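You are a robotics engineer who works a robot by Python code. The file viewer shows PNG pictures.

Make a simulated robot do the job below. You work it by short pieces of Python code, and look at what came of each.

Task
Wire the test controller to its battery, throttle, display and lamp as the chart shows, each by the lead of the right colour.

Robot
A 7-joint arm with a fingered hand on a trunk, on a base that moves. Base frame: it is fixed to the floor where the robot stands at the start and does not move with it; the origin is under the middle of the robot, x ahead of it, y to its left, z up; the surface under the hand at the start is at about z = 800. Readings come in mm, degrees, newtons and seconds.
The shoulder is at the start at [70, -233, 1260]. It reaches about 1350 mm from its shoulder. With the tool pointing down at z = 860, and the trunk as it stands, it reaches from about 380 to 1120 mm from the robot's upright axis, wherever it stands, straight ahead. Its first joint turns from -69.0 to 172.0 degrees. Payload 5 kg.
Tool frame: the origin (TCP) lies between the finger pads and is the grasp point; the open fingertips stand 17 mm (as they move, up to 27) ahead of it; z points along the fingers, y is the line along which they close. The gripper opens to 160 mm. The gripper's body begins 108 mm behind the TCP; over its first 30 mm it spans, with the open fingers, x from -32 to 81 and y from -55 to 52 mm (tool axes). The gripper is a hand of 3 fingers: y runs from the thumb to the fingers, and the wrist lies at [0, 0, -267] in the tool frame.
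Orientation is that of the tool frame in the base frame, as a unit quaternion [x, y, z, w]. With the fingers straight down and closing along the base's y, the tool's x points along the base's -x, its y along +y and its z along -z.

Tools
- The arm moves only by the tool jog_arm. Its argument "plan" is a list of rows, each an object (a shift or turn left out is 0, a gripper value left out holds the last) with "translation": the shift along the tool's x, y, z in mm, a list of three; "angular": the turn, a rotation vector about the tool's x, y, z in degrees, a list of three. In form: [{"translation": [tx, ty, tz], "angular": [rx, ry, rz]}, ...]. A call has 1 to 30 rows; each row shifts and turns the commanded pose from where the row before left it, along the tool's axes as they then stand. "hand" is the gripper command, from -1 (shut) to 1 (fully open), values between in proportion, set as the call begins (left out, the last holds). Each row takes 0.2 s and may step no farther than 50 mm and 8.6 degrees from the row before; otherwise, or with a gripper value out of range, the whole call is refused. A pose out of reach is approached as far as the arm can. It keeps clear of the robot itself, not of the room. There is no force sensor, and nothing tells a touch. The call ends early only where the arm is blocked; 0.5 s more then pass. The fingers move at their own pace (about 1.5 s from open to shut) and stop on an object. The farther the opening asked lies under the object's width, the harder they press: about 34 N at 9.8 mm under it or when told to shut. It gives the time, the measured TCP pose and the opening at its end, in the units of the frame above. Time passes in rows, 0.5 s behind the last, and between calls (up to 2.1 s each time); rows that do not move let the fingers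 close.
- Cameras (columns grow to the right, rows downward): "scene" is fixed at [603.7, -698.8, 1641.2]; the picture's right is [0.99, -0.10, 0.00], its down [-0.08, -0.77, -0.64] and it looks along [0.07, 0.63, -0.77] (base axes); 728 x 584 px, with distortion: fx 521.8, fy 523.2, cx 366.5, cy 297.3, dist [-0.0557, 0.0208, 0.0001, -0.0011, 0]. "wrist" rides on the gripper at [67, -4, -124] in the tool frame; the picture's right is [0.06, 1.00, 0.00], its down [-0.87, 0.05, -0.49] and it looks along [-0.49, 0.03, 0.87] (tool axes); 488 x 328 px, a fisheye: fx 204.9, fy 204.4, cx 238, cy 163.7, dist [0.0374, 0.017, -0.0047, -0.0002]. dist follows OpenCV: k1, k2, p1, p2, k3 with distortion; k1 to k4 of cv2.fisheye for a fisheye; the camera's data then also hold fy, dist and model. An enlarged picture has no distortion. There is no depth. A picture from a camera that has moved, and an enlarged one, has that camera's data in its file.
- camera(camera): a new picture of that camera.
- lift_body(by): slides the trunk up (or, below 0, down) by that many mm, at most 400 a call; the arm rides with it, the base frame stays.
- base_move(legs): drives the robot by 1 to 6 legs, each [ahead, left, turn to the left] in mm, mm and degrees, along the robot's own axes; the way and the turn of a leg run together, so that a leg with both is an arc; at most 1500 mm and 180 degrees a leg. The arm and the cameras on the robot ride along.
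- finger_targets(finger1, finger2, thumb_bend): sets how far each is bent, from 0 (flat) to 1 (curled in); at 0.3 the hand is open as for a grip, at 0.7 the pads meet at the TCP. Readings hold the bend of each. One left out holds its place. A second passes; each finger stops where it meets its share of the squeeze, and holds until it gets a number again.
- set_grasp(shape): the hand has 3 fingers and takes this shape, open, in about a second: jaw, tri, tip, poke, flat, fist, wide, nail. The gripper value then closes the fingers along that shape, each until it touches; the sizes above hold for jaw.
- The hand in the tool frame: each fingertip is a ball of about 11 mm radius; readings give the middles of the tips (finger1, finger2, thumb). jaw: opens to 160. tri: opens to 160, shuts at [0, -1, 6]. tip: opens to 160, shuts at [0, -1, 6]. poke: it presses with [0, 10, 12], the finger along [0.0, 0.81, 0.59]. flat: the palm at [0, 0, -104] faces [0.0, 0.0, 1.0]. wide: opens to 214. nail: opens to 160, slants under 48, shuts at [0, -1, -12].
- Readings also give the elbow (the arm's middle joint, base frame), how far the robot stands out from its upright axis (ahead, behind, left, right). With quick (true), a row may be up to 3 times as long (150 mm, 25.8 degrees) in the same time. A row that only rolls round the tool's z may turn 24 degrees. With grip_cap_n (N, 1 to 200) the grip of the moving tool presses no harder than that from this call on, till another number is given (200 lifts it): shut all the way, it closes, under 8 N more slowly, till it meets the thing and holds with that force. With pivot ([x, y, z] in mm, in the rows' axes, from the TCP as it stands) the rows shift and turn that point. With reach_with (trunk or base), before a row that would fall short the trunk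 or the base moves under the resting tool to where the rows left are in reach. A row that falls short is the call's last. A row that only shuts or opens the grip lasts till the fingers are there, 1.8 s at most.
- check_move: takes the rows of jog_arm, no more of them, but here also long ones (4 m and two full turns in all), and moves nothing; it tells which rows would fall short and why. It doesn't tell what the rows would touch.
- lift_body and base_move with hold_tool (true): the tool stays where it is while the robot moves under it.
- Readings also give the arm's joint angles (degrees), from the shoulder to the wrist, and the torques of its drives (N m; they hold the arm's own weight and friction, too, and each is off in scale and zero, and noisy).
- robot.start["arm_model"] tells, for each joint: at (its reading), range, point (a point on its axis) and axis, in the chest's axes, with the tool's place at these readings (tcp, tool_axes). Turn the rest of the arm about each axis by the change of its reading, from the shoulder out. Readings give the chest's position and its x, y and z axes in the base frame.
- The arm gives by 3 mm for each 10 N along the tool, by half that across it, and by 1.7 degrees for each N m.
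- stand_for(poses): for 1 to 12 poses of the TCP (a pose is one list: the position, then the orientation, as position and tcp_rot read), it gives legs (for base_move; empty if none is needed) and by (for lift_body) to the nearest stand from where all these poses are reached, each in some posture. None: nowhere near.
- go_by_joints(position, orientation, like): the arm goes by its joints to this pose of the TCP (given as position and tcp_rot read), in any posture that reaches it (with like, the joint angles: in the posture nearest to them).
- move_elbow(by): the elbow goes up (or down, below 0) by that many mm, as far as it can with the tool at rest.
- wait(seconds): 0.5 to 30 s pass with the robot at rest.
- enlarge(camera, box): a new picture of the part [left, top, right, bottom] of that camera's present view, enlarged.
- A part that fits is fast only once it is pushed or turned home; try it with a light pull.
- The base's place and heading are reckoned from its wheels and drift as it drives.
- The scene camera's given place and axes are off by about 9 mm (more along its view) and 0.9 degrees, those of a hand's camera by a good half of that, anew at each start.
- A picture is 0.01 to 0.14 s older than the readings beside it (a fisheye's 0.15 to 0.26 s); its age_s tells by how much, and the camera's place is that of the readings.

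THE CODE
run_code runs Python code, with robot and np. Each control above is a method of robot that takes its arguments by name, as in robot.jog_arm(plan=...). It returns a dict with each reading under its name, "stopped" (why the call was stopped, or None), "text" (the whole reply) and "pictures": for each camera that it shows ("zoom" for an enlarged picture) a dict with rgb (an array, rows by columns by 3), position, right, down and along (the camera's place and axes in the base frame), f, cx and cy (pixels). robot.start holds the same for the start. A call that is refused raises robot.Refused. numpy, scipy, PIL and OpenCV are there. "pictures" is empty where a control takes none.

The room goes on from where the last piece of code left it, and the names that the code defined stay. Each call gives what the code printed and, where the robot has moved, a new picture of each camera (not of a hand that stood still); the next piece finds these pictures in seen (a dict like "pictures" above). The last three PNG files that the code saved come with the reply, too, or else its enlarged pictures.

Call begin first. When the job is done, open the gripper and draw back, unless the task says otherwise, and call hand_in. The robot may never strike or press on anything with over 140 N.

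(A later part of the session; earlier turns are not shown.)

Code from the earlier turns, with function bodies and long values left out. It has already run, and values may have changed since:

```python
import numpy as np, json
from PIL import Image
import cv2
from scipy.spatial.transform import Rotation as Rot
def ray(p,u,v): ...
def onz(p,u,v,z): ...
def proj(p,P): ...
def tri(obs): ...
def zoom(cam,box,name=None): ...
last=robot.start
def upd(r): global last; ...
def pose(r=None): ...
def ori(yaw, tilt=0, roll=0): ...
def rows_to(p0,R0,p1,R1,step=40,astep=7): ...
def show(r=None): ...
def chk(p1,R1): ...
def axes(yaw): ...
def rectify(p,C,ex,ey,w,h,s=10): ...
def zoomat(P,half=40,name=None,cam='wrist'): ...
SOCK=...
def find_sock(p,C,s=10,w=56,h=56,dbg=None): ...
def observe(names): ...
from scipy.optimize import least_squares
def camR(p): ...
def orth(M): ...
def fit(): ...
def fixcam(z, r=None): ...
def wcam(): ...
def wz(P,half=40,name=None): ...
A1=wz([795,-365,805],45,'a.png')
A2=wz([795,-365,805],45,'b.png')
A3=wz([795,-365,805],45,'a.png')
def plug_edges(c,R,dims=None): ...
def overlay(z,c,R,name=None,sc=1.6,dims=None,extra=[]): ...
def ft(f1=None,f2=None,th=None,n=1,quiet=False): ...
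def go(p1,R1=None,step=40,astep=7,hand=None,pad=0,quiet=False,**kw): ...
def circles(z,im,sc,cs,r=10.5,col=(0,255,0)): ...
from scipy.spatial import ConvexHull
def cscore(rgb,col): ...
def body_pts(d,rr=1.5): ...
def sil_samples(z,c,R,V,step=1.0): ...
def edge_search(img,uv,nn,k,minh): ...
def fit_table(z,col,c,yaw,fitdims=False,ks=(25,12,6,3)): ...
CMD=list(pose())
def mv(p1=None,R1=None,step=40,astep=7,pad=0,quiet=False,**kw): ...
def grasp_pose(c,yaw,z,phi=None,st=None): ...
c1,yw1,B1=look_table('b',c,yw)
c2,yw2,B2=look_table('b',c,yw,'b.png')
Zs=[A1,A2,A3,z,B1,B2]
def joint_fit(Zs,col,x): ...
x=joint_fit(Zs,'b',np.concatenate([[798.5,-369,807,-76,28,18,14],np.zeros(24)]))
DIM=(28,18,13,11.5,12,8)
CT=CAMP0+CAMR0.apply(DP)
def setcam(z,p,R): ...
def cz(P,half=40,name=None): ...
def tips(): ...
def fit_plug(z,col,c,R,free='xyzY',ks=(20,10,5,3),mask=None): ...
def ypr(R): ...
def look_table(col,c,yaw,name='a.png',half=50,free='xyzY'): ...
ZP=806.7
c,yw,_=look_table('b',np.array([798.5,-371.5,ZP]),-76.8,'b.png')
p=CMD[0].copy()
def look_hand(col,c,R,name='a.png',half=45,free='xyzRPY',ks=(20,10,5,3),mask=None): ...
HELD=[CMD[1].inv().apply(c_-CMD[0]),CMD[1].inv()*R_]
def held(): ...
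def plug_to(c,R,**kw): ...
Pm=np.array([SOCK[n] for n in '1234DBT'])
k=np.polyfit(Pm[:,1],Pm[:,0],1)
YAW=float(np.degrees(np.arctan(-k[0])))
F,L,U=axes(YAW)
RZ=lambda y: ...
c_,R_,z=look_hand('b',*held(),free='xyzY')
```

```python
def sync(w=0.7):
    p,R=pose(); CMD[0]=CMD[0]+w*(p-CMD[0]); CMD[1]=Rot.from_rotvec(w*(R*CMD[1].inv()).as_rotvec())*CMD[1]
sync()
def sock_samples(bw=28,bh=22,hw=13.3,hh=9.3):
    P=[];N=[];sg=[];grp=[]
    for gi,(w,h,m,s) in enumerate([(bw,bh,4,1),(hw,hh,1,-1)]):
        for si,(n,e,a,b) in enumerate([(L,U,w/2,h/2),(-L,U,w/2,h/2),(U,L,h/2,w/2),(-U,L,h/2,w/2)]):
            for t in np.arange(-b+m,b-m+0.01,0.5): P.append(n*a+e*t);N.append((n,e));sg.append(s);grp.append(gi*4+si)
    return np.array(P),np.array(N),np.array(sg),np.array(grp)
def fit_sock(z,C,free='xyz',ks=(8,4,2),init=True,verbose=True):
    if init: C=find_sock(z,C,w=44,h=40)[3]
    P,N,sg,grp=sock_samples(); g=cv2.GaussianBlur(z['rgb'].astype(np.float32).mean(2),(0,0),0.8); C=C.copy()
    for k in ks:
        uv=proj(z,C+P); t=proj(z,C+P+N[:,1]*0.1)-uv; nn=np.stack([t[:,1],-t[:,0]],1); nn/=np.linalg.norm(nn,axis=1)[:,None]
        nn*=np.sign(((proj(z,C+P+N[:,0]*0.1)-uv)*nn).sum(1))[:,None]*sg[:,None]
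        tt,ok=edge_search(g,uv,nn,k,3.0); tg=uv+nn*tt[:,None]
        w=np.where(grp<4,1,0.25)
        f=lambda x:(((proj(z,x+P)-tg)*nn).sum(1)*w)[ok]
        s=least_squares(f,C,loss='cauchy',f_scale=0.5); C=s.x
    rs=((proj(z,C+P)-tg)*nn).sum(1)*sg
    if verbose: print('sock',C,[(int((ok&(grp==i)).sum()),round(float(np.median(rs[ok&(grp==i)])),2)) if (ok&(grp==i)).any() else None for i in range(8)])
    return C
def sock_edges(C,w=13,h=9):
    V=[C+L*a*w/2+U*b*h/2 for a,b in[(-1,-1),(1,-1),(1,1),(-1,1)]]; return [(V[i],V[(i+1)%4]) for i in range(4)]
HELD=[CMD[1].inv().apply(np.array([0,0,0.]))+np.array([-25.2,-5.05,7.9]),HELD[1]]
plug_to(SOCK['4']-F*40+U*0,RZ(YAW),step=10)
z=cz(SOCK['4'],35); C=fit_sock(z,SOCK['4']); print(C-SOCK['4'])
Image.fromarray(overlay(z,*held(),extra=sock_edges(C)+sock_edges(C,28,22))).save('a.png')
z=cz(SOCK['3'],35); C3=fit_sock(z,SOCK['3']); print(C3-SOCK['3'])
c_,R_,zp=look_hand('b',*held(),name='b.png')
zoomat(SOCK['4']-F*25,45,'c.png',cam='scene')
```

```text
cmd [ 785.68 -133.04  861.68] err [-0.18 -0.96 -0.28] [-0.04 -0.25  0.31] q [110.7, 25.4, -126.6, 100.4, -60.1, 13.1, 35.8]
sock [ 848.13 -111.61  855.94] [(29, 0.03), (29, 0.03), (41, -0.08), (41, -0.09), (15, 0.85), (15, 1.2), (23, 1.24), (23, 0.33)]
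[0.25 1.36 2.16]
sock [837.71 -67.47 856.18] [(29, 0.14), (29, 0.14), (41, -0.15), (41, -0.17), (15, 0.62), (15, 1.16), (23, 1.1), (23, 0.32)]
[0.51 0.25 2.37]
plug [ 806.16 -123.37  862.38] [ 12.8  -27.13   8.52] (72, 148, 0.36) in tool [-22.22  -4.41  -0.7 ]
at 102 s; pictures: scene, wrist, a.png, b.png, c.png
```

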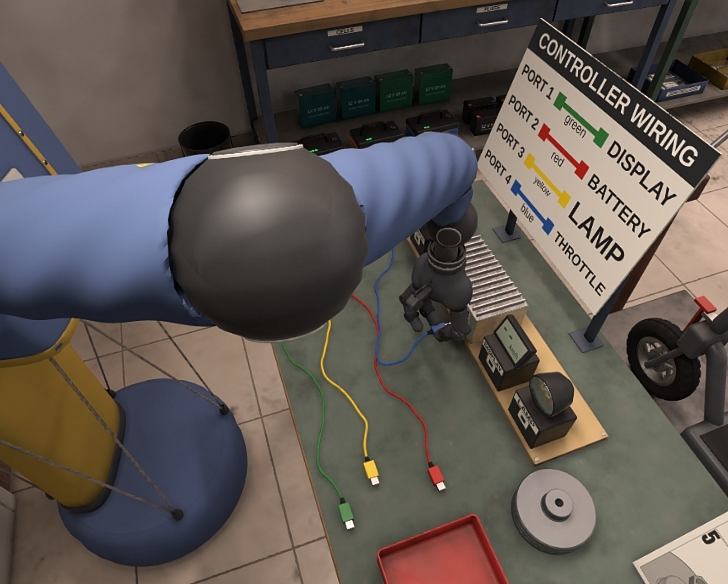

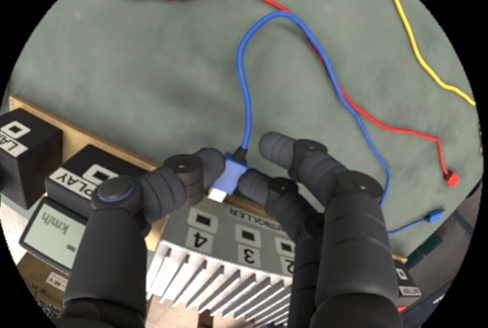

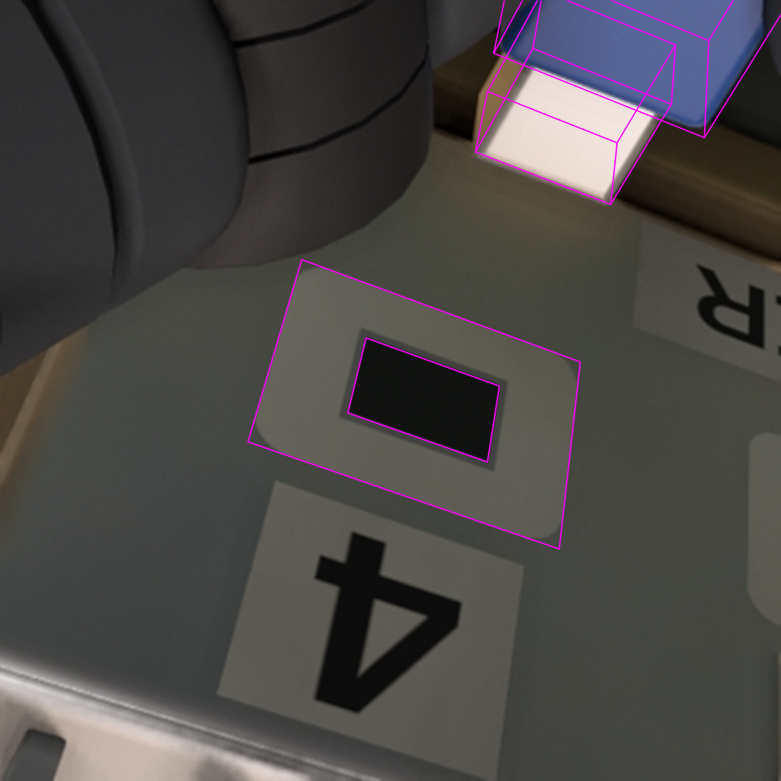

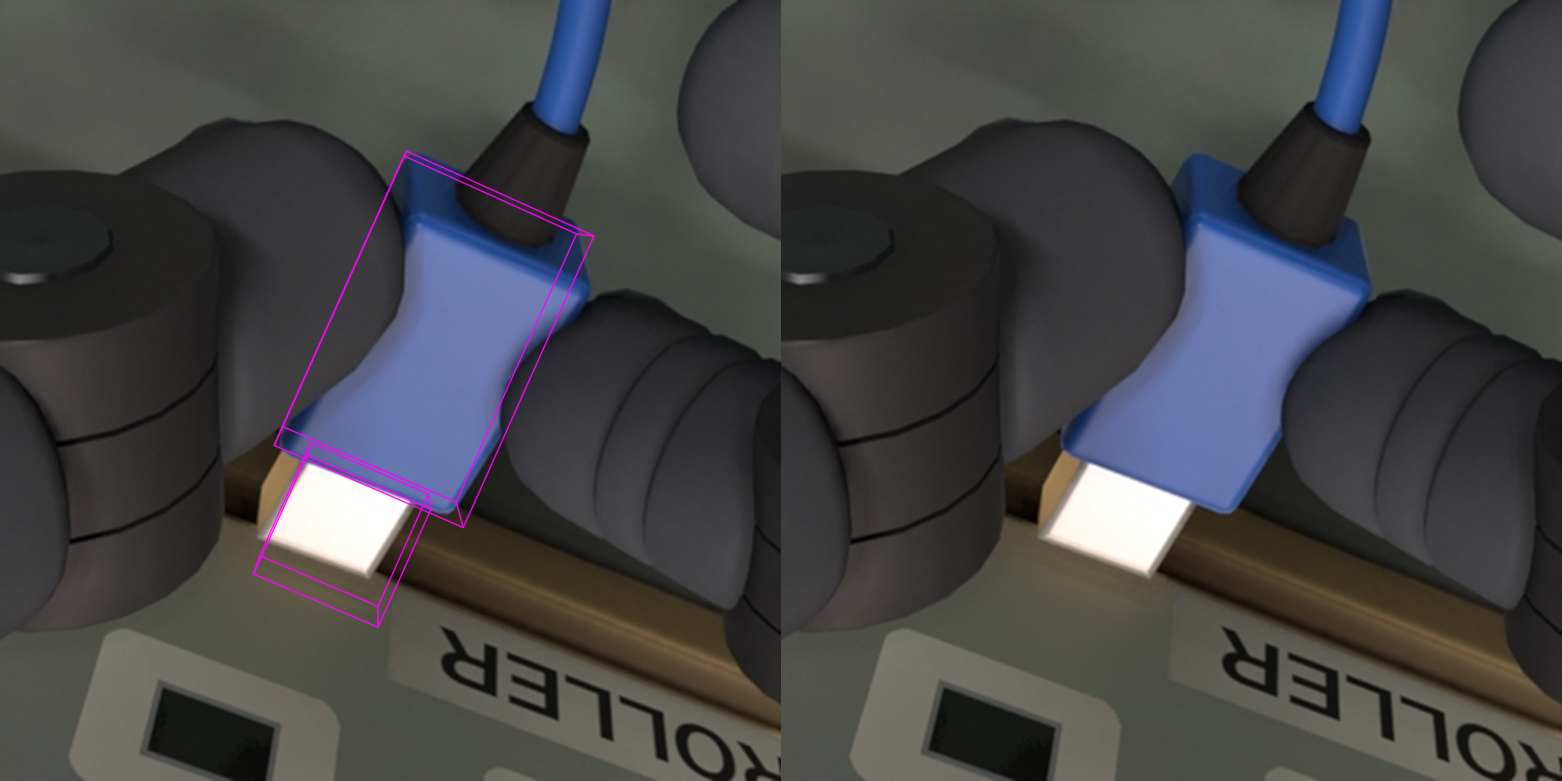

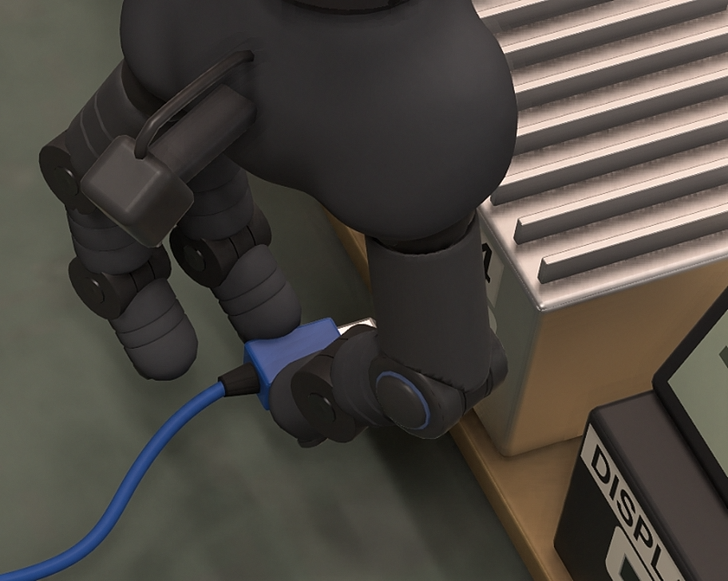

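```python
def crop(zz,P,half=70,sc=5,g=0.7):
    u,v=np.round(proj(zz,P)[0]).astype(int); a=zz['rgb'][max(0,v-half):v+half,max(0,u-half):u+half]
    a=(255*(a/255.)**g).astype(np.uint8)
    print('origin',u-half,v-half)
    return cv2.resize(a,(2*half*sc,2*half*sc),interpolation=cv2.INTER_CUBIC)
Rp=RZ(-76.42); tp=np.array([797.57,-367.37,809.75])+Rp.apply([6,0,0])
cH,RH=held()
zt=cz(cH+RH.apply([6,0,0]),20)
zr=cz(cH+RH.apply([-26,0,0]),20)
im=np.vstack([np.hstack([crop(A1,tp),crop(A2,tp)]),np.hstack([cv2.resize(zt['rgb'],(700,700),interpolation=cv2.INTER_CUBIC),cv2.resize(zr['rgb'],(700,700),interpolation=cv2.INTER_CUBIC)])])
Image.fromarray(im).save('a.png')
zs=zoomat(np.array([752,-412,806.]),20,'b.png',cam='scene')
```

```text
origin 129 209
origin 156 237
at 102 s; pictures: a.png, b.png
```

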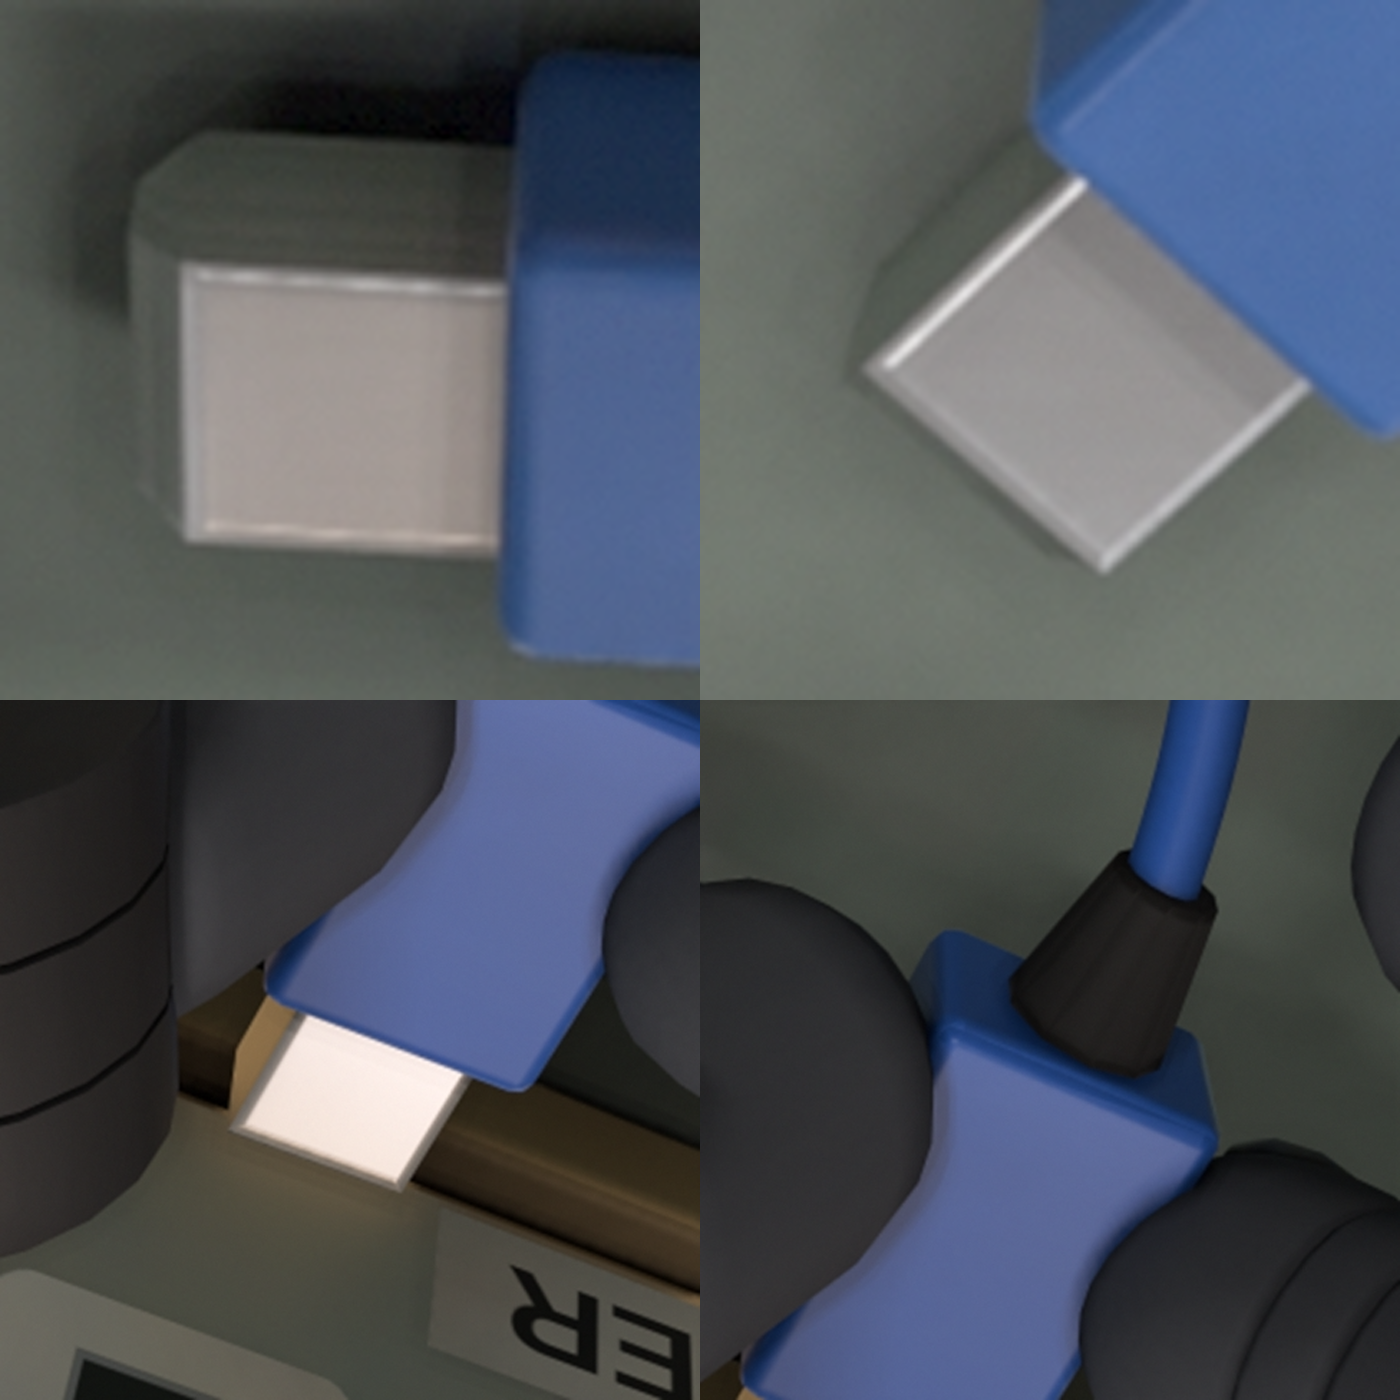

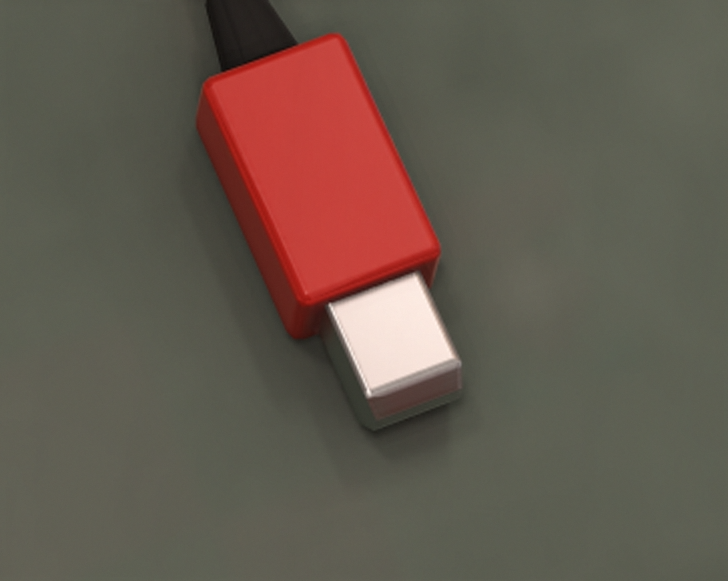

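```python
TIP=[11.4,5.8,3.9]
def tip_samples():
    x,y,zt=TIP; V=[];T=[];g=[]
    for t in np.arange(-y+1,y-0.9,0.5): V.append([x,t,zt]);T.append([1,0,0]);g.append(0)
    for s in (1,-1):
        for t in np.arange(4.5,x-0.9,0.5): V.append([t,s*y,zt]);T.append([0,s,0]);g.append(1 if s>0 else 2)
    return np.array(V),np.array(T,float),np.array(g)
def fit6(z,col,c,R,free='xyzRPY',ks=(10,6,4,3),occ=None,sig=6.,usetip=True,dbg=None,Rprior=None):
    img=cv2.GaussianBlur(cscore(z['rgb'],col),(0,0),0.8); lum=cv2.GaussianBlur(np.log(z['rgb'].astype(np.float32).mean(2)+20),(0,0),0.8)
    V0=body_pts(DIM,1.0); idx=['xyzRPY'.index(a) for a in free]; Vt,Tt,gt=tip_samples()
    sc=z['f']/np.linalg.norm(c-z['position'])/7
    def ap(x):
        d=np.zeros(6); d[idx]=x; RR=R*Rot.from_rotvec(np.radians(d[3:]))
        return c+d[:3]+R.apply([-14,0,0])-RR.apply([-14,0,0]),RR
    x=np.zeros(len(idx)); pw=np.array([0.02,0.02,0.02,1/sig,1/sig,0.05])[idx]
    for k in ks:
        cc,RR=ap(x)
        V,nn=sil_samples(z,cc,RR,V0,0.5); uv=proj(z,cc+RR.apply(V)); t,ok=edge_search(img,uv,nn,k*sc,0.025)
        ok&=~((V[:,0]<-DIM[0]+2)&(abs(V[:,1])<5.5)&(nn@(proj(z,cc+RR.apply([-1,0,0]))[0]-proj(z,cc)[0])>0))
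        if occ is not None:
            for o,r in occ:
                d=cc+RR.apply(V)-z['position']; d/=np.linalg.norm(d,axis=1)[:,None]
                ok&=np.linalg.norm(np.cross(d,o-z['position']),axis=1)>r
        if usetip:
            u2=proj(z,cc+RR.apply(Vt)); tg2=proj(z,cc+RR.apply(Vt+np.cross(Tt,[0,0,0.1])))-u2; n2=np.stack([tg2[:,1],-tg2[:,0]],1); n2/=np.linalg.norm(n2,axis=1)[:,None]
            n2*=np.sign(((proj(z,cc+RR.apply(Vt+Tt*0.1))-u2)*n2).sum(1))[:,None]
            t2,ok2=edge_search(lum,u2,n2,k*sc,0.02)
            nb=len(V);V=np.vstack([V,Vt]);nn=np.vstack([nn,n2]);uv=np.vstack([uv,u2]);t=np.r_[t,t2];ok=np.r_[ok,ok2]
        tg=uv+nn*t[:,None]
        def rs(x):
            cc,RR=ap(x); return ((proj(z,cc+RR.apply(V))-tg)*nn).sum(1)/sc
        s=least_squares(lambda x:np.r_[rs(x)[ok],x*pw*2],x,loss='cauchy',f_scale=max(0.6,k/6)); x=s.x
    cc,RR=ap(x); r_=rs(x)
    q=[int(ok.sum()),round(float(np.median(abs(r_[ok]))),2)]
    if usetip: q+=[round(float(np.median(-r_[nb:][gt==i]))/7,2) for i in range(3)]
    if dbg is not None: dbg.append((tg[ok],r_[ok]))
    return cc,RR,q
for i,zz in enumerate(Zs[1:]):
    c0,R0,q=fit6(zz,'b',x[:3]+x[11+4*i:14+4*i],RZ(-76.4),'xyzY'); 
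    c1,R1,q1=fit6(zz,'b',c0,R0); print(c0,ypr(R0),q,'|',c1,ypr(R1),q1)
def occl():
    p,R=CMD; t=np.array(last['fingertips'])
    return [(p+R.apply(t[1]+[-1,0,0]),12.),(p+R.apply(t[2]+[-1,0,0]),13.),(p+R.apply(t[2]+[-2,-6,-9]),13.)]
def look_hand(col,c,R,name='a.png',half=36,**kw):
    z=cz(c+R.apply([-8,0,0]),half); dbg=[]; cc,RR,q=fit6(z,col,c,R,occ=occl(),dbg=dbg,**kw)
    print('plug',cc,ypr(RR),q,'in tool',CMD[1].inv().apply(cc-CMD[0]))
    if name:
        im=overlay(z,cc,RR,sc=1.6); im2=cv2.resize(z['rgb'],None,fx=1.6,fy=1.6,interpolation=cv2.INTER_CUBIC)
        for (u,v),r in zip(*dbg[0]): cv2.circle(im2,(int((u+.5)*1.6),int((v+.5)*1.6)),1,(0,255,0) if abs(r)<1 else (255,0,0),-1)
        Image.fromarray(np.hstack([im,im2])).save(name)
    return cc,RR,z
look_hand('b',*held(),free='xyzY');look_hand('b',*held(),free='xyzRY')
c_,R_,z=look_hand('b',*held())
```

```text
[ 797.93 -365.8   808.57] [-76.28   0.     0.  ] [228, 0.2, 0.18, 0.2, -0.01] | [ 797.72 -365.68  809.27] [-76.42  -1.04   0.65] [229, 0.22, 0.03, 0.11, -0.02]
[ 796.94 -366.06  810.18] [-76.68   0.     0.  ] [232, 0.37, -0.49, 0.06, -0.2] | [ 797.12 -366.1   809.1 ] [-76.5    3.58   1.36] [232, 0.25, -0.0, 0.02, -0.05]
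[ 798.01 -367.44  810.59] [-76.31   0.     0.  ] [232, 0.41, -0.22, 0.07, -0.01] | [ 798.25 -368.21  808.82] [-76.6    1.25  -1.24] [232, 0.35, -0.01, 0.17, 0.04]
[ 797.04 -367.91  810.45] [-76.01   0.     0.  ] [232, 0.4, 0.08, 0.05, 0.14] | [ 797.01 -367.84  810.62] [-76.    -0.42   0.32] [232, 0.33, 0.01, 0.05, 0.11]
[ 798.12 -367.06  810.14] [-76.46   0.     0.  ] [232, 0.43, 0.21, 0.12, 0.18] | [ 798.07 -366.92  810.54] [-76.45  -1.08   0.67] [232, 0.33, 0.01, 0.09, 0.15]
plug [ 809.06 -121.72  853.61] [14.66  0.    0.  ] [111, 0.4, 0.05, -0.32, -0.1] in tool [-25.53  -4.82   8.07]
plug [ 809.25 -121.87  853.43] [13.59  0.01 -2.16] [111, 0.32, 0.04, -0.03, -0.27] in tool [-25.59  -5.05   8.25]
plug [ 810.42 -121.02  851.69] [12.68 -1.22 -2.58] [112, 0.17, 0.0, -0.02, -0.11] in tool [-27.03  -5.07   9.99]
at 102 s; pictures: a.png
```

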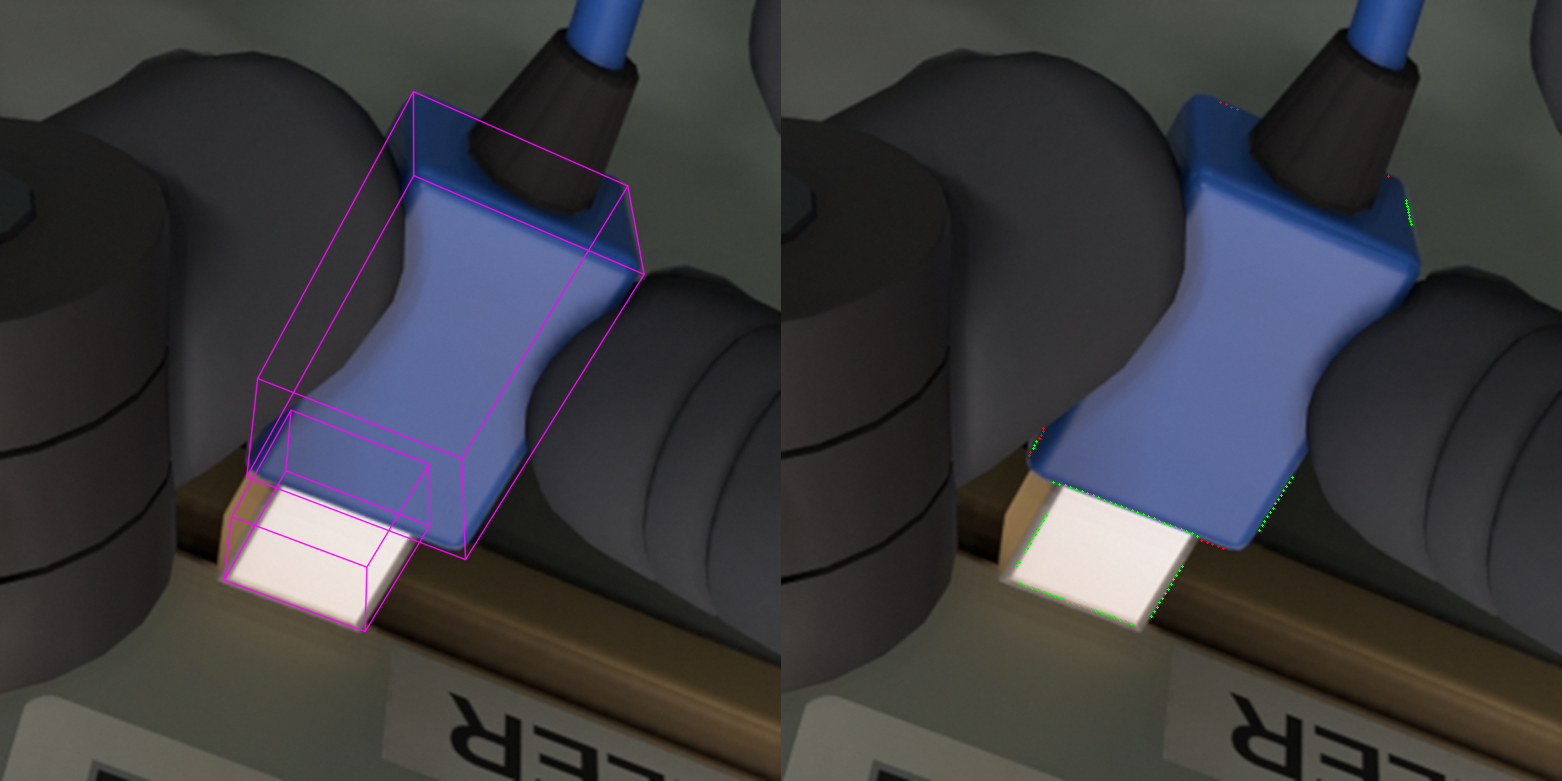

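```python
def chroma(rgb,col):
    a=rgb.astype(np.float32); r,g,b=a[...,0],a[...,1],a[...,2]
    return {'b':b-(r+g)/2,'r':r-(g+b)/2,'y':(r+g)/2-b,'g':g-(r+b)/2}[col]
def sil_samples2(z,c,R,V,step=0.35):
    uv=proj(z,c+R.apply(V)); h=ConvexHull(uv).vertices; cen=uv[h].mean(0)
    sc=z['f']/np.linalg.norm(c-z['position'])
    h2=np.r_[h,h[0]]; seg=np.linalg.norm(np.diff(uv[h2],axis=0),axis=1); cum=np.r_[0,np.cumsum(seg)]
    ss=np.arange(0,cum[-1],step*sc); it=lambda s,A:np.stack([np.interp(s%cum[-1],cum,A[h2,i]) for i in range(A.shape[1])],1)
    t=it(ss+0.2*sc,uv)-it(ss-0.2*sc,uv); n=np.stack([t[:,1],-t[:,0]],1); n/=np.linalg.norm(n,axis=1)[:,None]
    n*=np.sign(((it(ss,uv)-cen)*n).sum(1))[:,None]
    return it(ss,V),n
RR_=1.2
def fit6(z,col,c,R,free='xyzRPY',ks=(10,6,4,3,3),occ=None,sig=5.,usetip=True,dbg=None,wt=0.35):
    img=cv2.GaussianBlur(chroma(z['rgb'],col),(0,0),0.7); nrm=cv2.GaussianBlur(cscore(z['rgb'],col),(0,0),0.7)
    lum=cv2.GaussianBlur(np.log(z['rgb'].astype(np.float32).mean(2)+20),(0,0),0.8)
    V0=body_pts(DIM,RR_); idx=['xyzRPY'.index(a) for a in free]; Vt,Tt,gt=tip_samples()
    sc=z['f']/np.linalg.norm(c-z['position'])/7
    def ap(x):
        d=np.zeros(6); d[idx]=x; RR=R*Rot.from_rotvec(np.radians(d[3:]))
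        return c+d[:3]+R.apply([-14,0,0])-RR.apply([-14,0,0]),RR
    x=np.zeros(len(idx)); pw=np.array([0.02,0.02,0.02,1/sig,1/sig,0.05])[idx]
    for k in ks:
        cc,RR=ap(x)
        V,nn=sil_samples2(z,cc,RR,V0); uv=proj(z,cc+RR.apply(V)); t,ok=edge_search(nrm,uv,nn,k*sc,0.02)
        uv2=uv+nn*t[:,None]; t2,ok2=edge_search(img,uv2,nn,1.5,1.5); t=t+t2; ok&=ok2
        d=cc+RR.apply(V)-z['position']; d/=np.linalg.norm(d,axis=1)[:,None]
        for o,r in list(occ or [])+[(cc+RR.apply([-29,0,0]),5.2),(cc+RR.apply([-33,0,0]),4.6)]:
            ok&=np.linalg.norm(np.cross(d,o-z['position']),axis=1)>r
        nb=len(V); w=np.ones(nb)
        if usetip:
            u2=proj(z,cc+RR.apply(Vt)); tg2=proj(z,cc+RR.apply(Vt+np.cross(Tt,[0,0,0.1])))-u2; n2=np.stack([tg2[:,1],-tg2[:,0]],1); n2/=np.linalg.norm(n2,axis=1)[:,None]
            n2*=np.sign(((proj(z,cc+RR.apply(Vt+Tt*0.1))-u2)*n2).sum(1))[:,None]
            t2,ok2=edge_search(lum,u2,n2,k*sc,0.02)
            V=np.vstack([V,Vt]);nn=np.vstack([nn,n2]);uv=np.vstack([uv,u2]);t=np.r_[t,t2];ok=np.r_[ok,ok2];w=np.r_[w,np.ones(len(Vt))*wt]
        tg=uv+nn*t[:,None]
        def rs(x):
            cc,RR=ap(x); return ((proj(z,cc+RR.apply(V))-tg)*nn).sum(1)/sc
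        s=least_squares(lambda x:np.r_[(rs(x)*w)[ok],x*pw*2],x,loss='cauchy',f_scale=max(0.6,k/6)); x=s.x
    cc,RR=ap(x); r_=rs(x)
    q=[int(ok.sum()),round(float(np.median(abs(r_[ok]))),2)]
    if usetip: q+=[round(float(np.median(-r_[nb:][gt==i]))/7,2) for i in range(3)]
    if dbg is not None: dbg.append((tg[ok],r_[ok]))
    return cc,RR,q
for RR_ in (0.9,1.2,1.5,1.8):
  print(RR_)
  for i,zz in [(1,A3),(3,B1),(4,B2)]:
    c0,R0,q=fit6(zz,'b',x[:3]+x[11+4*i:14+4*i],RZ(-76.4),'xyzY'); 
    c1,R1,q1=fit6(zz,'b',c0,R0); print(c0,ypr(R0),q,'|',c1,ypr(R1),q1)
RR_=1.2
def occl():
    p,R=CMD; t=np.array(last['fingertips'])
    return [(p+R.apply(t[1]+[-1.5,1,0]),11.),(p+R.apply(t[2]+[-1.5,0,0]),11.),(p+R.apply(t[2]+[-2,-5,-7]),12.)]
look_hand('b',*held(),free='xyzY');look_hand('b',*held(),free='xyzRY')
c_,R_,z=look_hand('b',*held())
```

```text
0.9
[ 796.97 -366.39  809.41] [-76.81   0.     0.  ] [300, 0.28, -0.45, 0.16, -0.24] | [ 797.02 -366.33  808.78] [-76.76   2.82   0.53] [301, 0.26, -0.07, 0.16, -0.18]
[ 797.18 -368.3   809.69] [-76.19   0.     0.  ] [295, 0.24, 0.15, 0.12, 0.12] | [ 797.18 -368.32  809.74] [-76.23  -0.45  -0.01] [295, 0.23, 0.09, 0.11, 0.11]
[ 798.38 -367.66  809.15] [-76.35   0.     0.  ] [297, 0.43, 0.31, 0.14, 0.25] | [ 798.31 -367.48  809.66] [-76.45  -1.38   0.59] [297, 0.24, 0.06, 0.11, 0.21]
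1.2
[ 796.94 -366.3   809.85] [-76.83   0.     0.  ] [298, 0.22, -0.52, 0.14, -0.26] | [ 797.01 -366.35  808.84] [-76.76   3.56   0.46] [299, 0.29, -0.09, 0.17, -0.19]
[ 797.06 -368.    810.41] [-76.17   0.     0.  ] [293, 0.25, 0.02, 0.07, 0.11] | [ 796.98 -367.77  810.73] [-76.1   0.5   0.5] [294, 0.24, 0.06, 0.08, 0.07]
[ 797.99 -366.85  810.6 ] [-76.3   0.    0. ] [294, 0.43, 0.1, 0.11, 0.16] | [ 798.08 -366.89  810.61] [-76.33  -0.48   1.16] [294, 0.23, 0.03, 0.09, 0.14]
1.5
[ 796.9  -366.13  810.49] [-76.84   0.     0.  ] [296, 0.12, -0.52, 0.12, -0.29] | [ 796.98 -366.22  809.24] [-76.76   4.36   0.46] [298, 0.23, -0.11, 0.16, -0.2]
[ 796.96 -367.75  811.04] [-76.2   0.    0. ] [290, 0.34, -0.12, 0.04, 0.09] | [ 796.77 -367.15  811.83] [-75.94   1.49   1.11] [291, 0.22, 0.02, 0.04, 0.03]
[ 797.7  -366.22  811.77] [-76.26   0.     0.  ] [291, 0.35, -0.08, 0.07, 0.09] | [ 797.85 -366.29  811.56] [-76.22   0.23   1.77] [292, 0.24, -0.02, 0.06, 0.09]
1.8
[ 796.86 -365.94  811.16] [-76.83   0.     0.  ] [292, 0.16, -0.52, 0.09, -0.3] | [ 796.93 -365.98  809.89] [-76.74   5.04   0.54] [294, 0.24, -0.13, 0.14, -0.22]
[ 796.95 -367.75  811.26] [-76.27   0.     0.  ] [287, 0.27, -0.25, 0.03, 0.08] | [ 796.58 -366.58  812.89] [-75.81   2.23   1.72] [287, 0.21, -0.03, -0.0, -0.01]
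[ 797.44 -365.68  812.8 ] [-76.25   0.     0.  ] [288, 0.33, -0.25, 0.03, 0.03] | [ 797.66 -365.78  812.42] [-76.17   0.68   2.32] [288, 0.21, -0.08, 0.03, 0.03]
plug [ 808.65 -122.3   854.49] [13.6  0.   0. ] [174, 0.39, -0.08, 0.01, -0.49] in tool [-24.85  -5.04   7.19]
plug [ 808.73 -122.42  854.45] [12.91 -0.01 -2.05] [174, 0.52, -0.1, 0.17, -0.49] in tool [-24.84  -5.19   7.24]
plug [ 808.81 -122.36  854.37] [12.9  -0.43 -2.12] [171, 0.45, -0.15, 0.14, -0.48] in tool [-24.95  -5.19   7.32]
at 102 s; pictures: a.png
```

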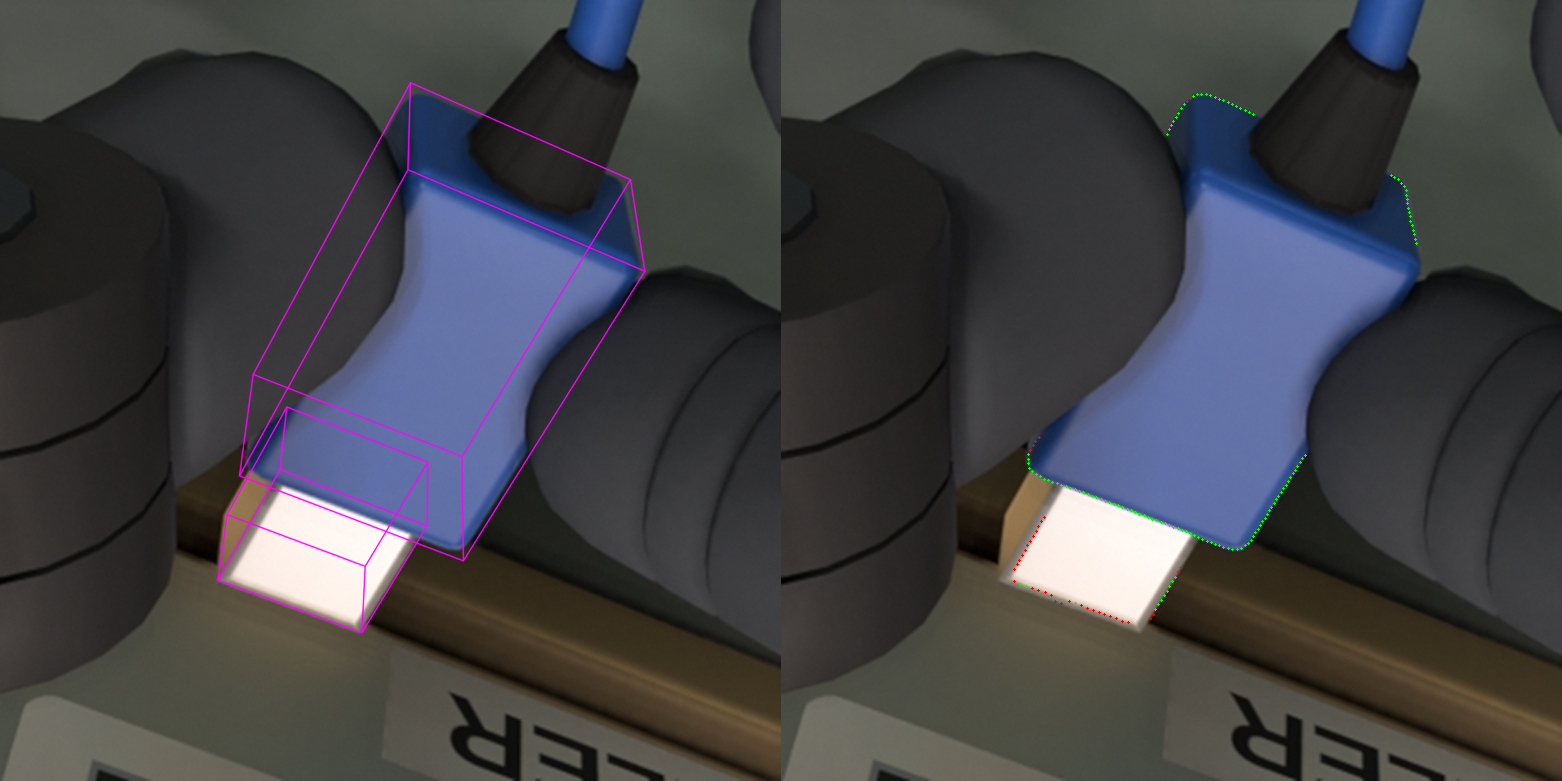

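```python
RR_=1.3; CT=CT+np.array([0,0,2.5]); HELD[0]=HELD[0]+np.array([0,0,2.5])
def set_held(c,R): HELD[:]=[CMD[1].inv().apply(c-CMD[0]),CMD[1].inv()*R]
def flu(v): return np.array([v@F,v@L,v@U])
def measure(col,n,name='a.png',refit=True,C0=None,sockfit=True,**kw):
    cH,RH=held(); C0=CUR[n] if C0 is None else C0
    z=cz((cH+RH.apply([-8,0,0])+C0)/2 if np.linalg.norm(cH-C0)<25 else C0,40); 
    C=fit_sock(z,C0,init=np.linalg.norm(cH-C0)>24)
    if refit:
        c_,R_,_=look_hand(col,cH,RH,name=None,half=40,**kw); set_held(c_,R_)
    cH,RH=held(); CUR[n]=C
    print('front-socket FLU',flu(cH-C),'nose',flu(cH+RH.apply([13,0,0])-C),'ypr',ypr(RZ(YAW).inv()*RH))
    if name: 
        im=overlay(z,cH,RH,extra=sock_edges(C)+sock_edges(C,28,22)); Image.fromarray(np.hstack([im,cv2.resize(z['rgb'],None,fx=1.6,fy=1.6,interpolation=cv2.INTER_CUBIC)])).save(name)
    return C
CUR={n:SOCK[n].copy() for n in SOCK}
C=measure('b','4',None)
plug_to(C-F*28,RZ(YAW),step=5)
C=measure('b','4','a.png')
plug_to(C-F*18,RZ(YAW),step=5)
C=measure('b','4','b.png')
```

```text
sock [ 848.1  -112.21  853.59] [(29, 0.09), (29, 0.08), (41, -0.15), (41, -0.14), (15, 0.82), (15, 1.1), (23, 1.05), (23, 0.27)]
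plug [ 808.6  -122.55  852.34] [12.66 -0.87 -2.51] [176, 0.42, -0.13, 0.15, -0.5] in tool [-24.67  -5.21   9.34]
front-socket FLU [-40.82  -1.05  -1.25] nose [-27.82  -1.17  -1.05] ypr [-0.54 -0.87 -2.51]
cmd [ 798.25 -129.69  863.07] err [0.55 0.49 1.73] [ 0.18 -0.    0.25] q [110.3, 25.5, -126.7, 97.6, -58.4, 16.4, 33.2]
sock [ 849.23 -112.2   850.33] [None, None, None, (20, -0.04), (15, 0.34), (15, 0.31), (23, -0.03), (23, 0.59)]
plug [ 820.88 -118.71  853.7 ] [12.65 -0.71 -0.92] [175, 0.27, 0.02, -0.35, -0.49] in tool [-24.63  -5.31   9.23]
front-socket FLU [-29.09   0.14   3.37] nose [-16.09   0.02   3.53] ypr [-0.55 -0.71 -0.92]
cmd [ 809.34 -127.63  859.91] err [ 0.56 -0.27  0.59] [ 0.11 -0.33  0.2 ] q [109.6, 25.1, -126.7, 95.4, -58.2, 17.7, 31.4]
sock [ 848.66 -111.6   851.58] [None, (3, -0.03), None, None, (15, 0.65), (15, 0.63), (23, -0.81), (23, -1.42)]
plug [ 831.74 -116.44  850.63] [12.82 -1.38 -0.09] [179, 0.28, 0.06, -0.37, -0.5] in tool [-24.58  -5.41   8.92]
front-socket FLU [-17.58  -0.85  -0.95] nose [-4.59 -0.93 -0.64] ypr [-0.38 -1.38 -0.09]
at 106 s; pictures: scene, wrist, a.png, b.png
```

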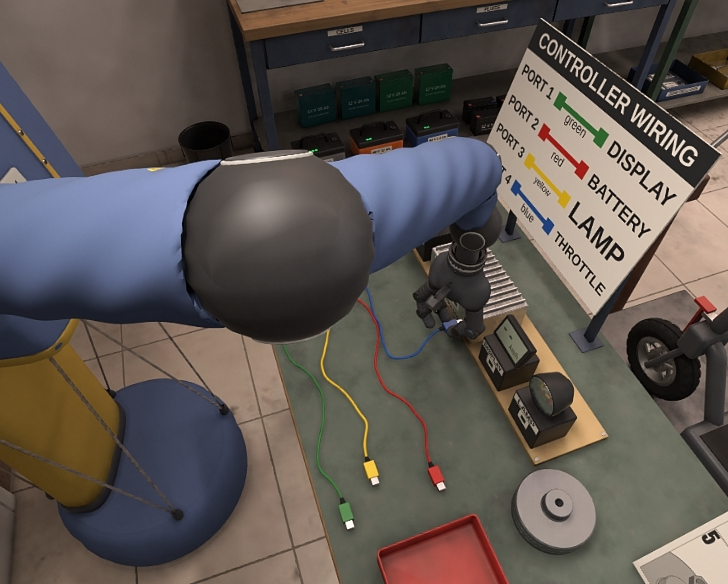

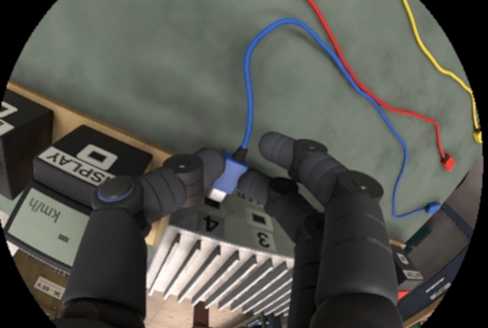

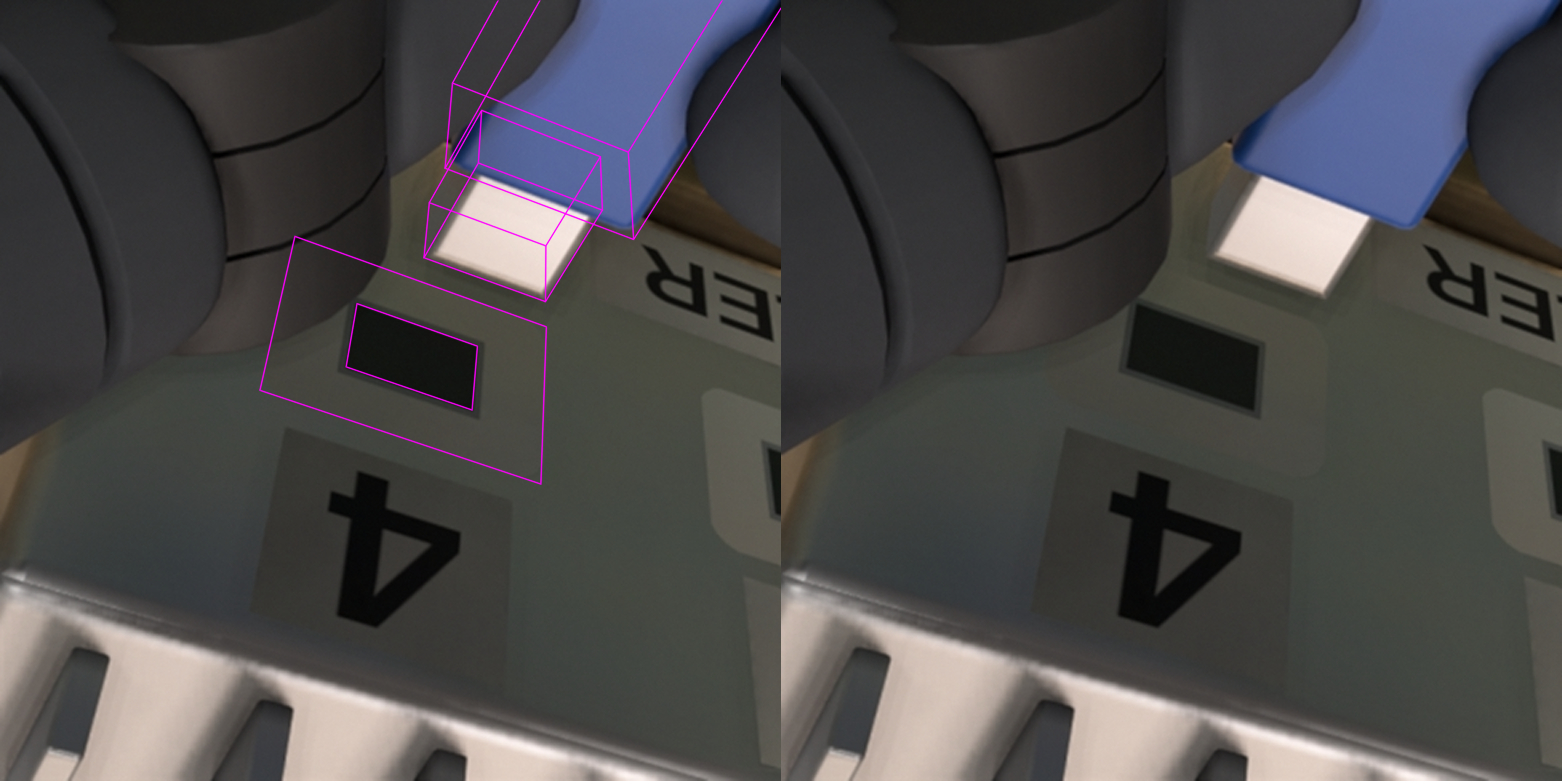

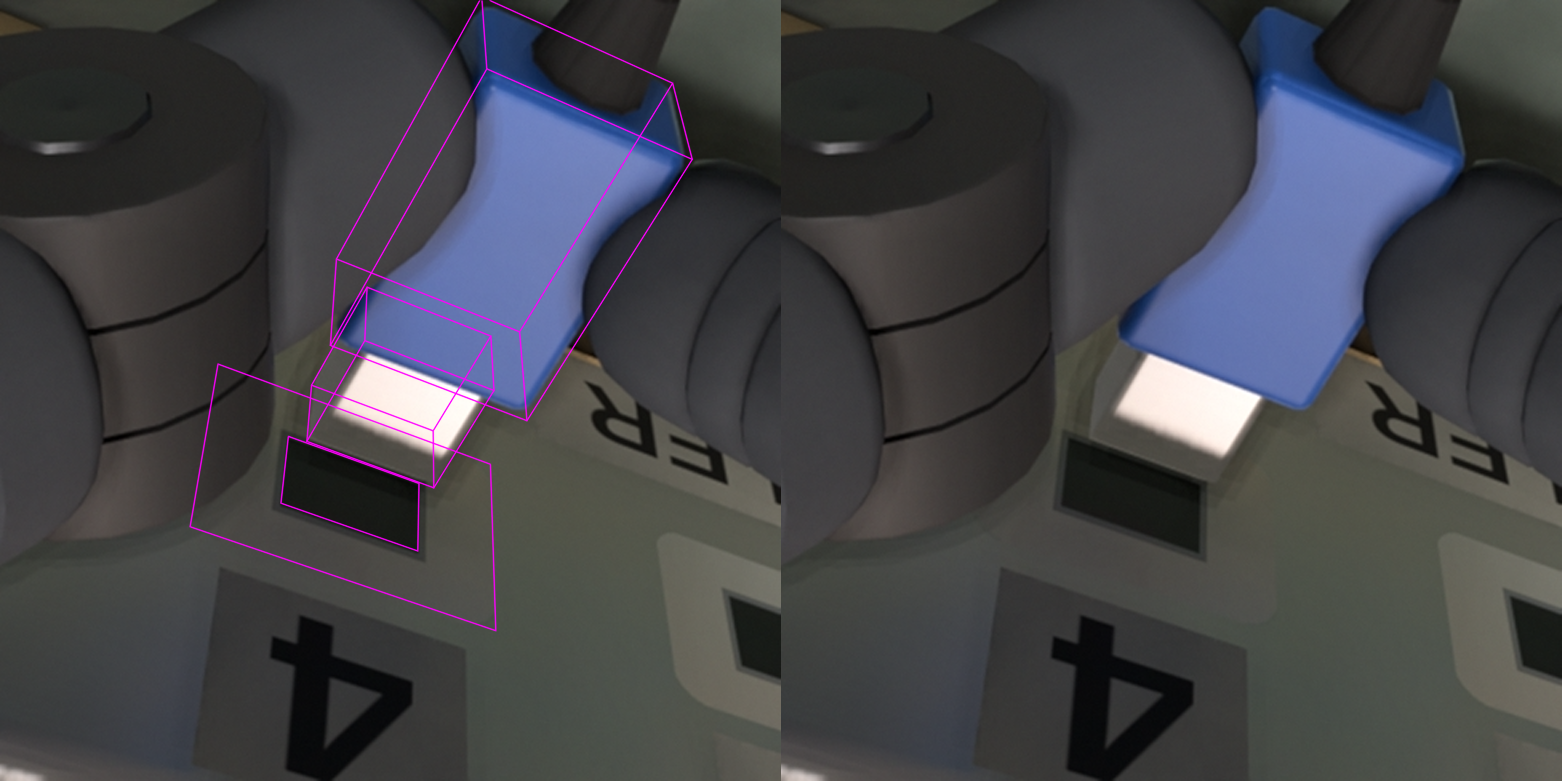

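```python
FACE={}
def fit_hole(z,C,Fv,ks=(10,5,3),sides=(0,1,2,3)):
    P,N,sg,grp=sock_samples(hw=13.1,hh=9.1); m=np.isin(grp-4,sides); P,N,sg,grp=P[m],N[m],sg[m],grp[m]
    g=cv2.GaussianBlur(np.log(z['rgb'].astype(np.float32).mean(2)+10),(0,0),0.8); C=C+F*(Fv-C@F)
    for k in ks:
        uv=proj(z,C+P); t=proj(z,C+P+N[:,1]*0.1)-uv; nn=np.stack([t[:,1],-t[:,0]],1); nn/=np.linalg.norm(nn,axis=1)[:,None]
        nn*=np.sign(((proj(z,C+P+N[:,0]*0.1)-uv)*nn).sum(1))[:,None]*sg[:,None]
        tt,ok=edge_search(g,uv,nn,k,0.03); tg=uv+nn*tt[:,None]
        f=lambda x:(((proj(z,C+L*x[0]+U*x[1]+P)-tg)*nn).sum(1))[ok]
        s=least_squares(f,[0,0],loss='cauchy',f_scale=1.0); C=C+L*s.x[0]+U*s.x[1]
    rs=((proj(z,C+P)-tg)*nn).sum(1)*sg
    print('hole',C,[(int((ok&(grp==i)).sum()),round(float(np.median(rs[ok&(grp==i)])),2)) if (ok&(grp==i)).any() else None for i in range(4,8)])
    return C
def measure(col,n,name='a.png',refit=True,full=False,sides=(0,1,2,3),**kw):
    cH,RH=held(); C0=CUR[n]
    z=cz((cH+RH.apply([-8,0,0])+C0)/2 if np.linalg.norm(cH-C0)<25 else C0,40)
    if full: C=fit_sock(z,C0); FACE[n]=C@F
    else: C=fit_hole(z,C0,FACE[n],sides=sides)
    if refit:
        c_,R_,_=look_hand(col,cH,RH,name=None,half=40,usetip=False,**kw); set_held(c_,R_)
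    cH,RH=held(); CUR[n]=C
    print('front-socket FLU',flu(cH-C),'nose',flu(cH+RH.apply([13,0,0])-C),'ypr',ypr(RZ(YAW).inv()*RH))
    if name: 
        im=overlay(z,cH,RH,extra=sock_edges(C)+sock_edges(C,28,22)); Image.fromarray(np.hstack([im,cv2.resize(z['rgb'],None,fx=1.6,fy=1.6,interpolation=cv2.INTER_CUBIC)])).save(name)
    return C
FACE['4']=800.07
z=cz(SOCK['3'],40); C3=fit_sock(z,SOCK['3']+[0.5,0.5,-1]); print('port3 F',C3@F, 'port4 from 3',C3-L*46.45)
C=measure('b','4','a.png',free='xyzRY')
def nudge(d,**kw): return mv(CMD[0]+F*d[0]+L*d[1]+U*d[2],**kw)
cH,RH=held(); e=flu(cH+RH.apply([13,0,0])-C)
nudge([2,-e[1],-e[2]])
C=measure('b','4','b.png',refit=False,sides=(0,1,2))
```

```text
sock [837.27 -68.01 852.97] [(29, 0.24), (29, 0.17), (41, -0.23), (41, -0.28), (15, 0.44), (15, 1.01), (23, 0.89), (23, 0.03)]
port3 F 799.630308545968 port4 from 3 [ 847.88 -113.23  852.97]
hole [ 848.13 -112.36  852.31] [(15, 0.38), (15, 0.35), (23, -0.11), (23, -0.18)]
plug [ 831.76 -116.44  850.63] [12.8  -1.38 -0.04] [140, 0.19] in tool [-24.6   -5.43   8.92]
front-socket FLU [-16.87  -0.24  -1.68] nose [-3.87 -0.33 -1.36] ypr [-0.4  -1.38 -0.04]
cmd [ 811.21 -126.85  861.27] err [-0.81 -0.25  0.73] [ 0.11 -0.33  0.2 ] q [109.6, 24.9, -126.6, 95.2, -58.3, 17.9, 31.3]
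hole [ 848.17 -112.53  851.88] [(9, 0.24), (15, 0.13), (23, -0.02), None]
front-socket FLU [-14.87   0.27   0.11] nose [-1.87  0.18  0.43] ypr [-0.4  -1.38 -0.04]
at 108 s; pictures: scene, wrist, a.png, b.png
```

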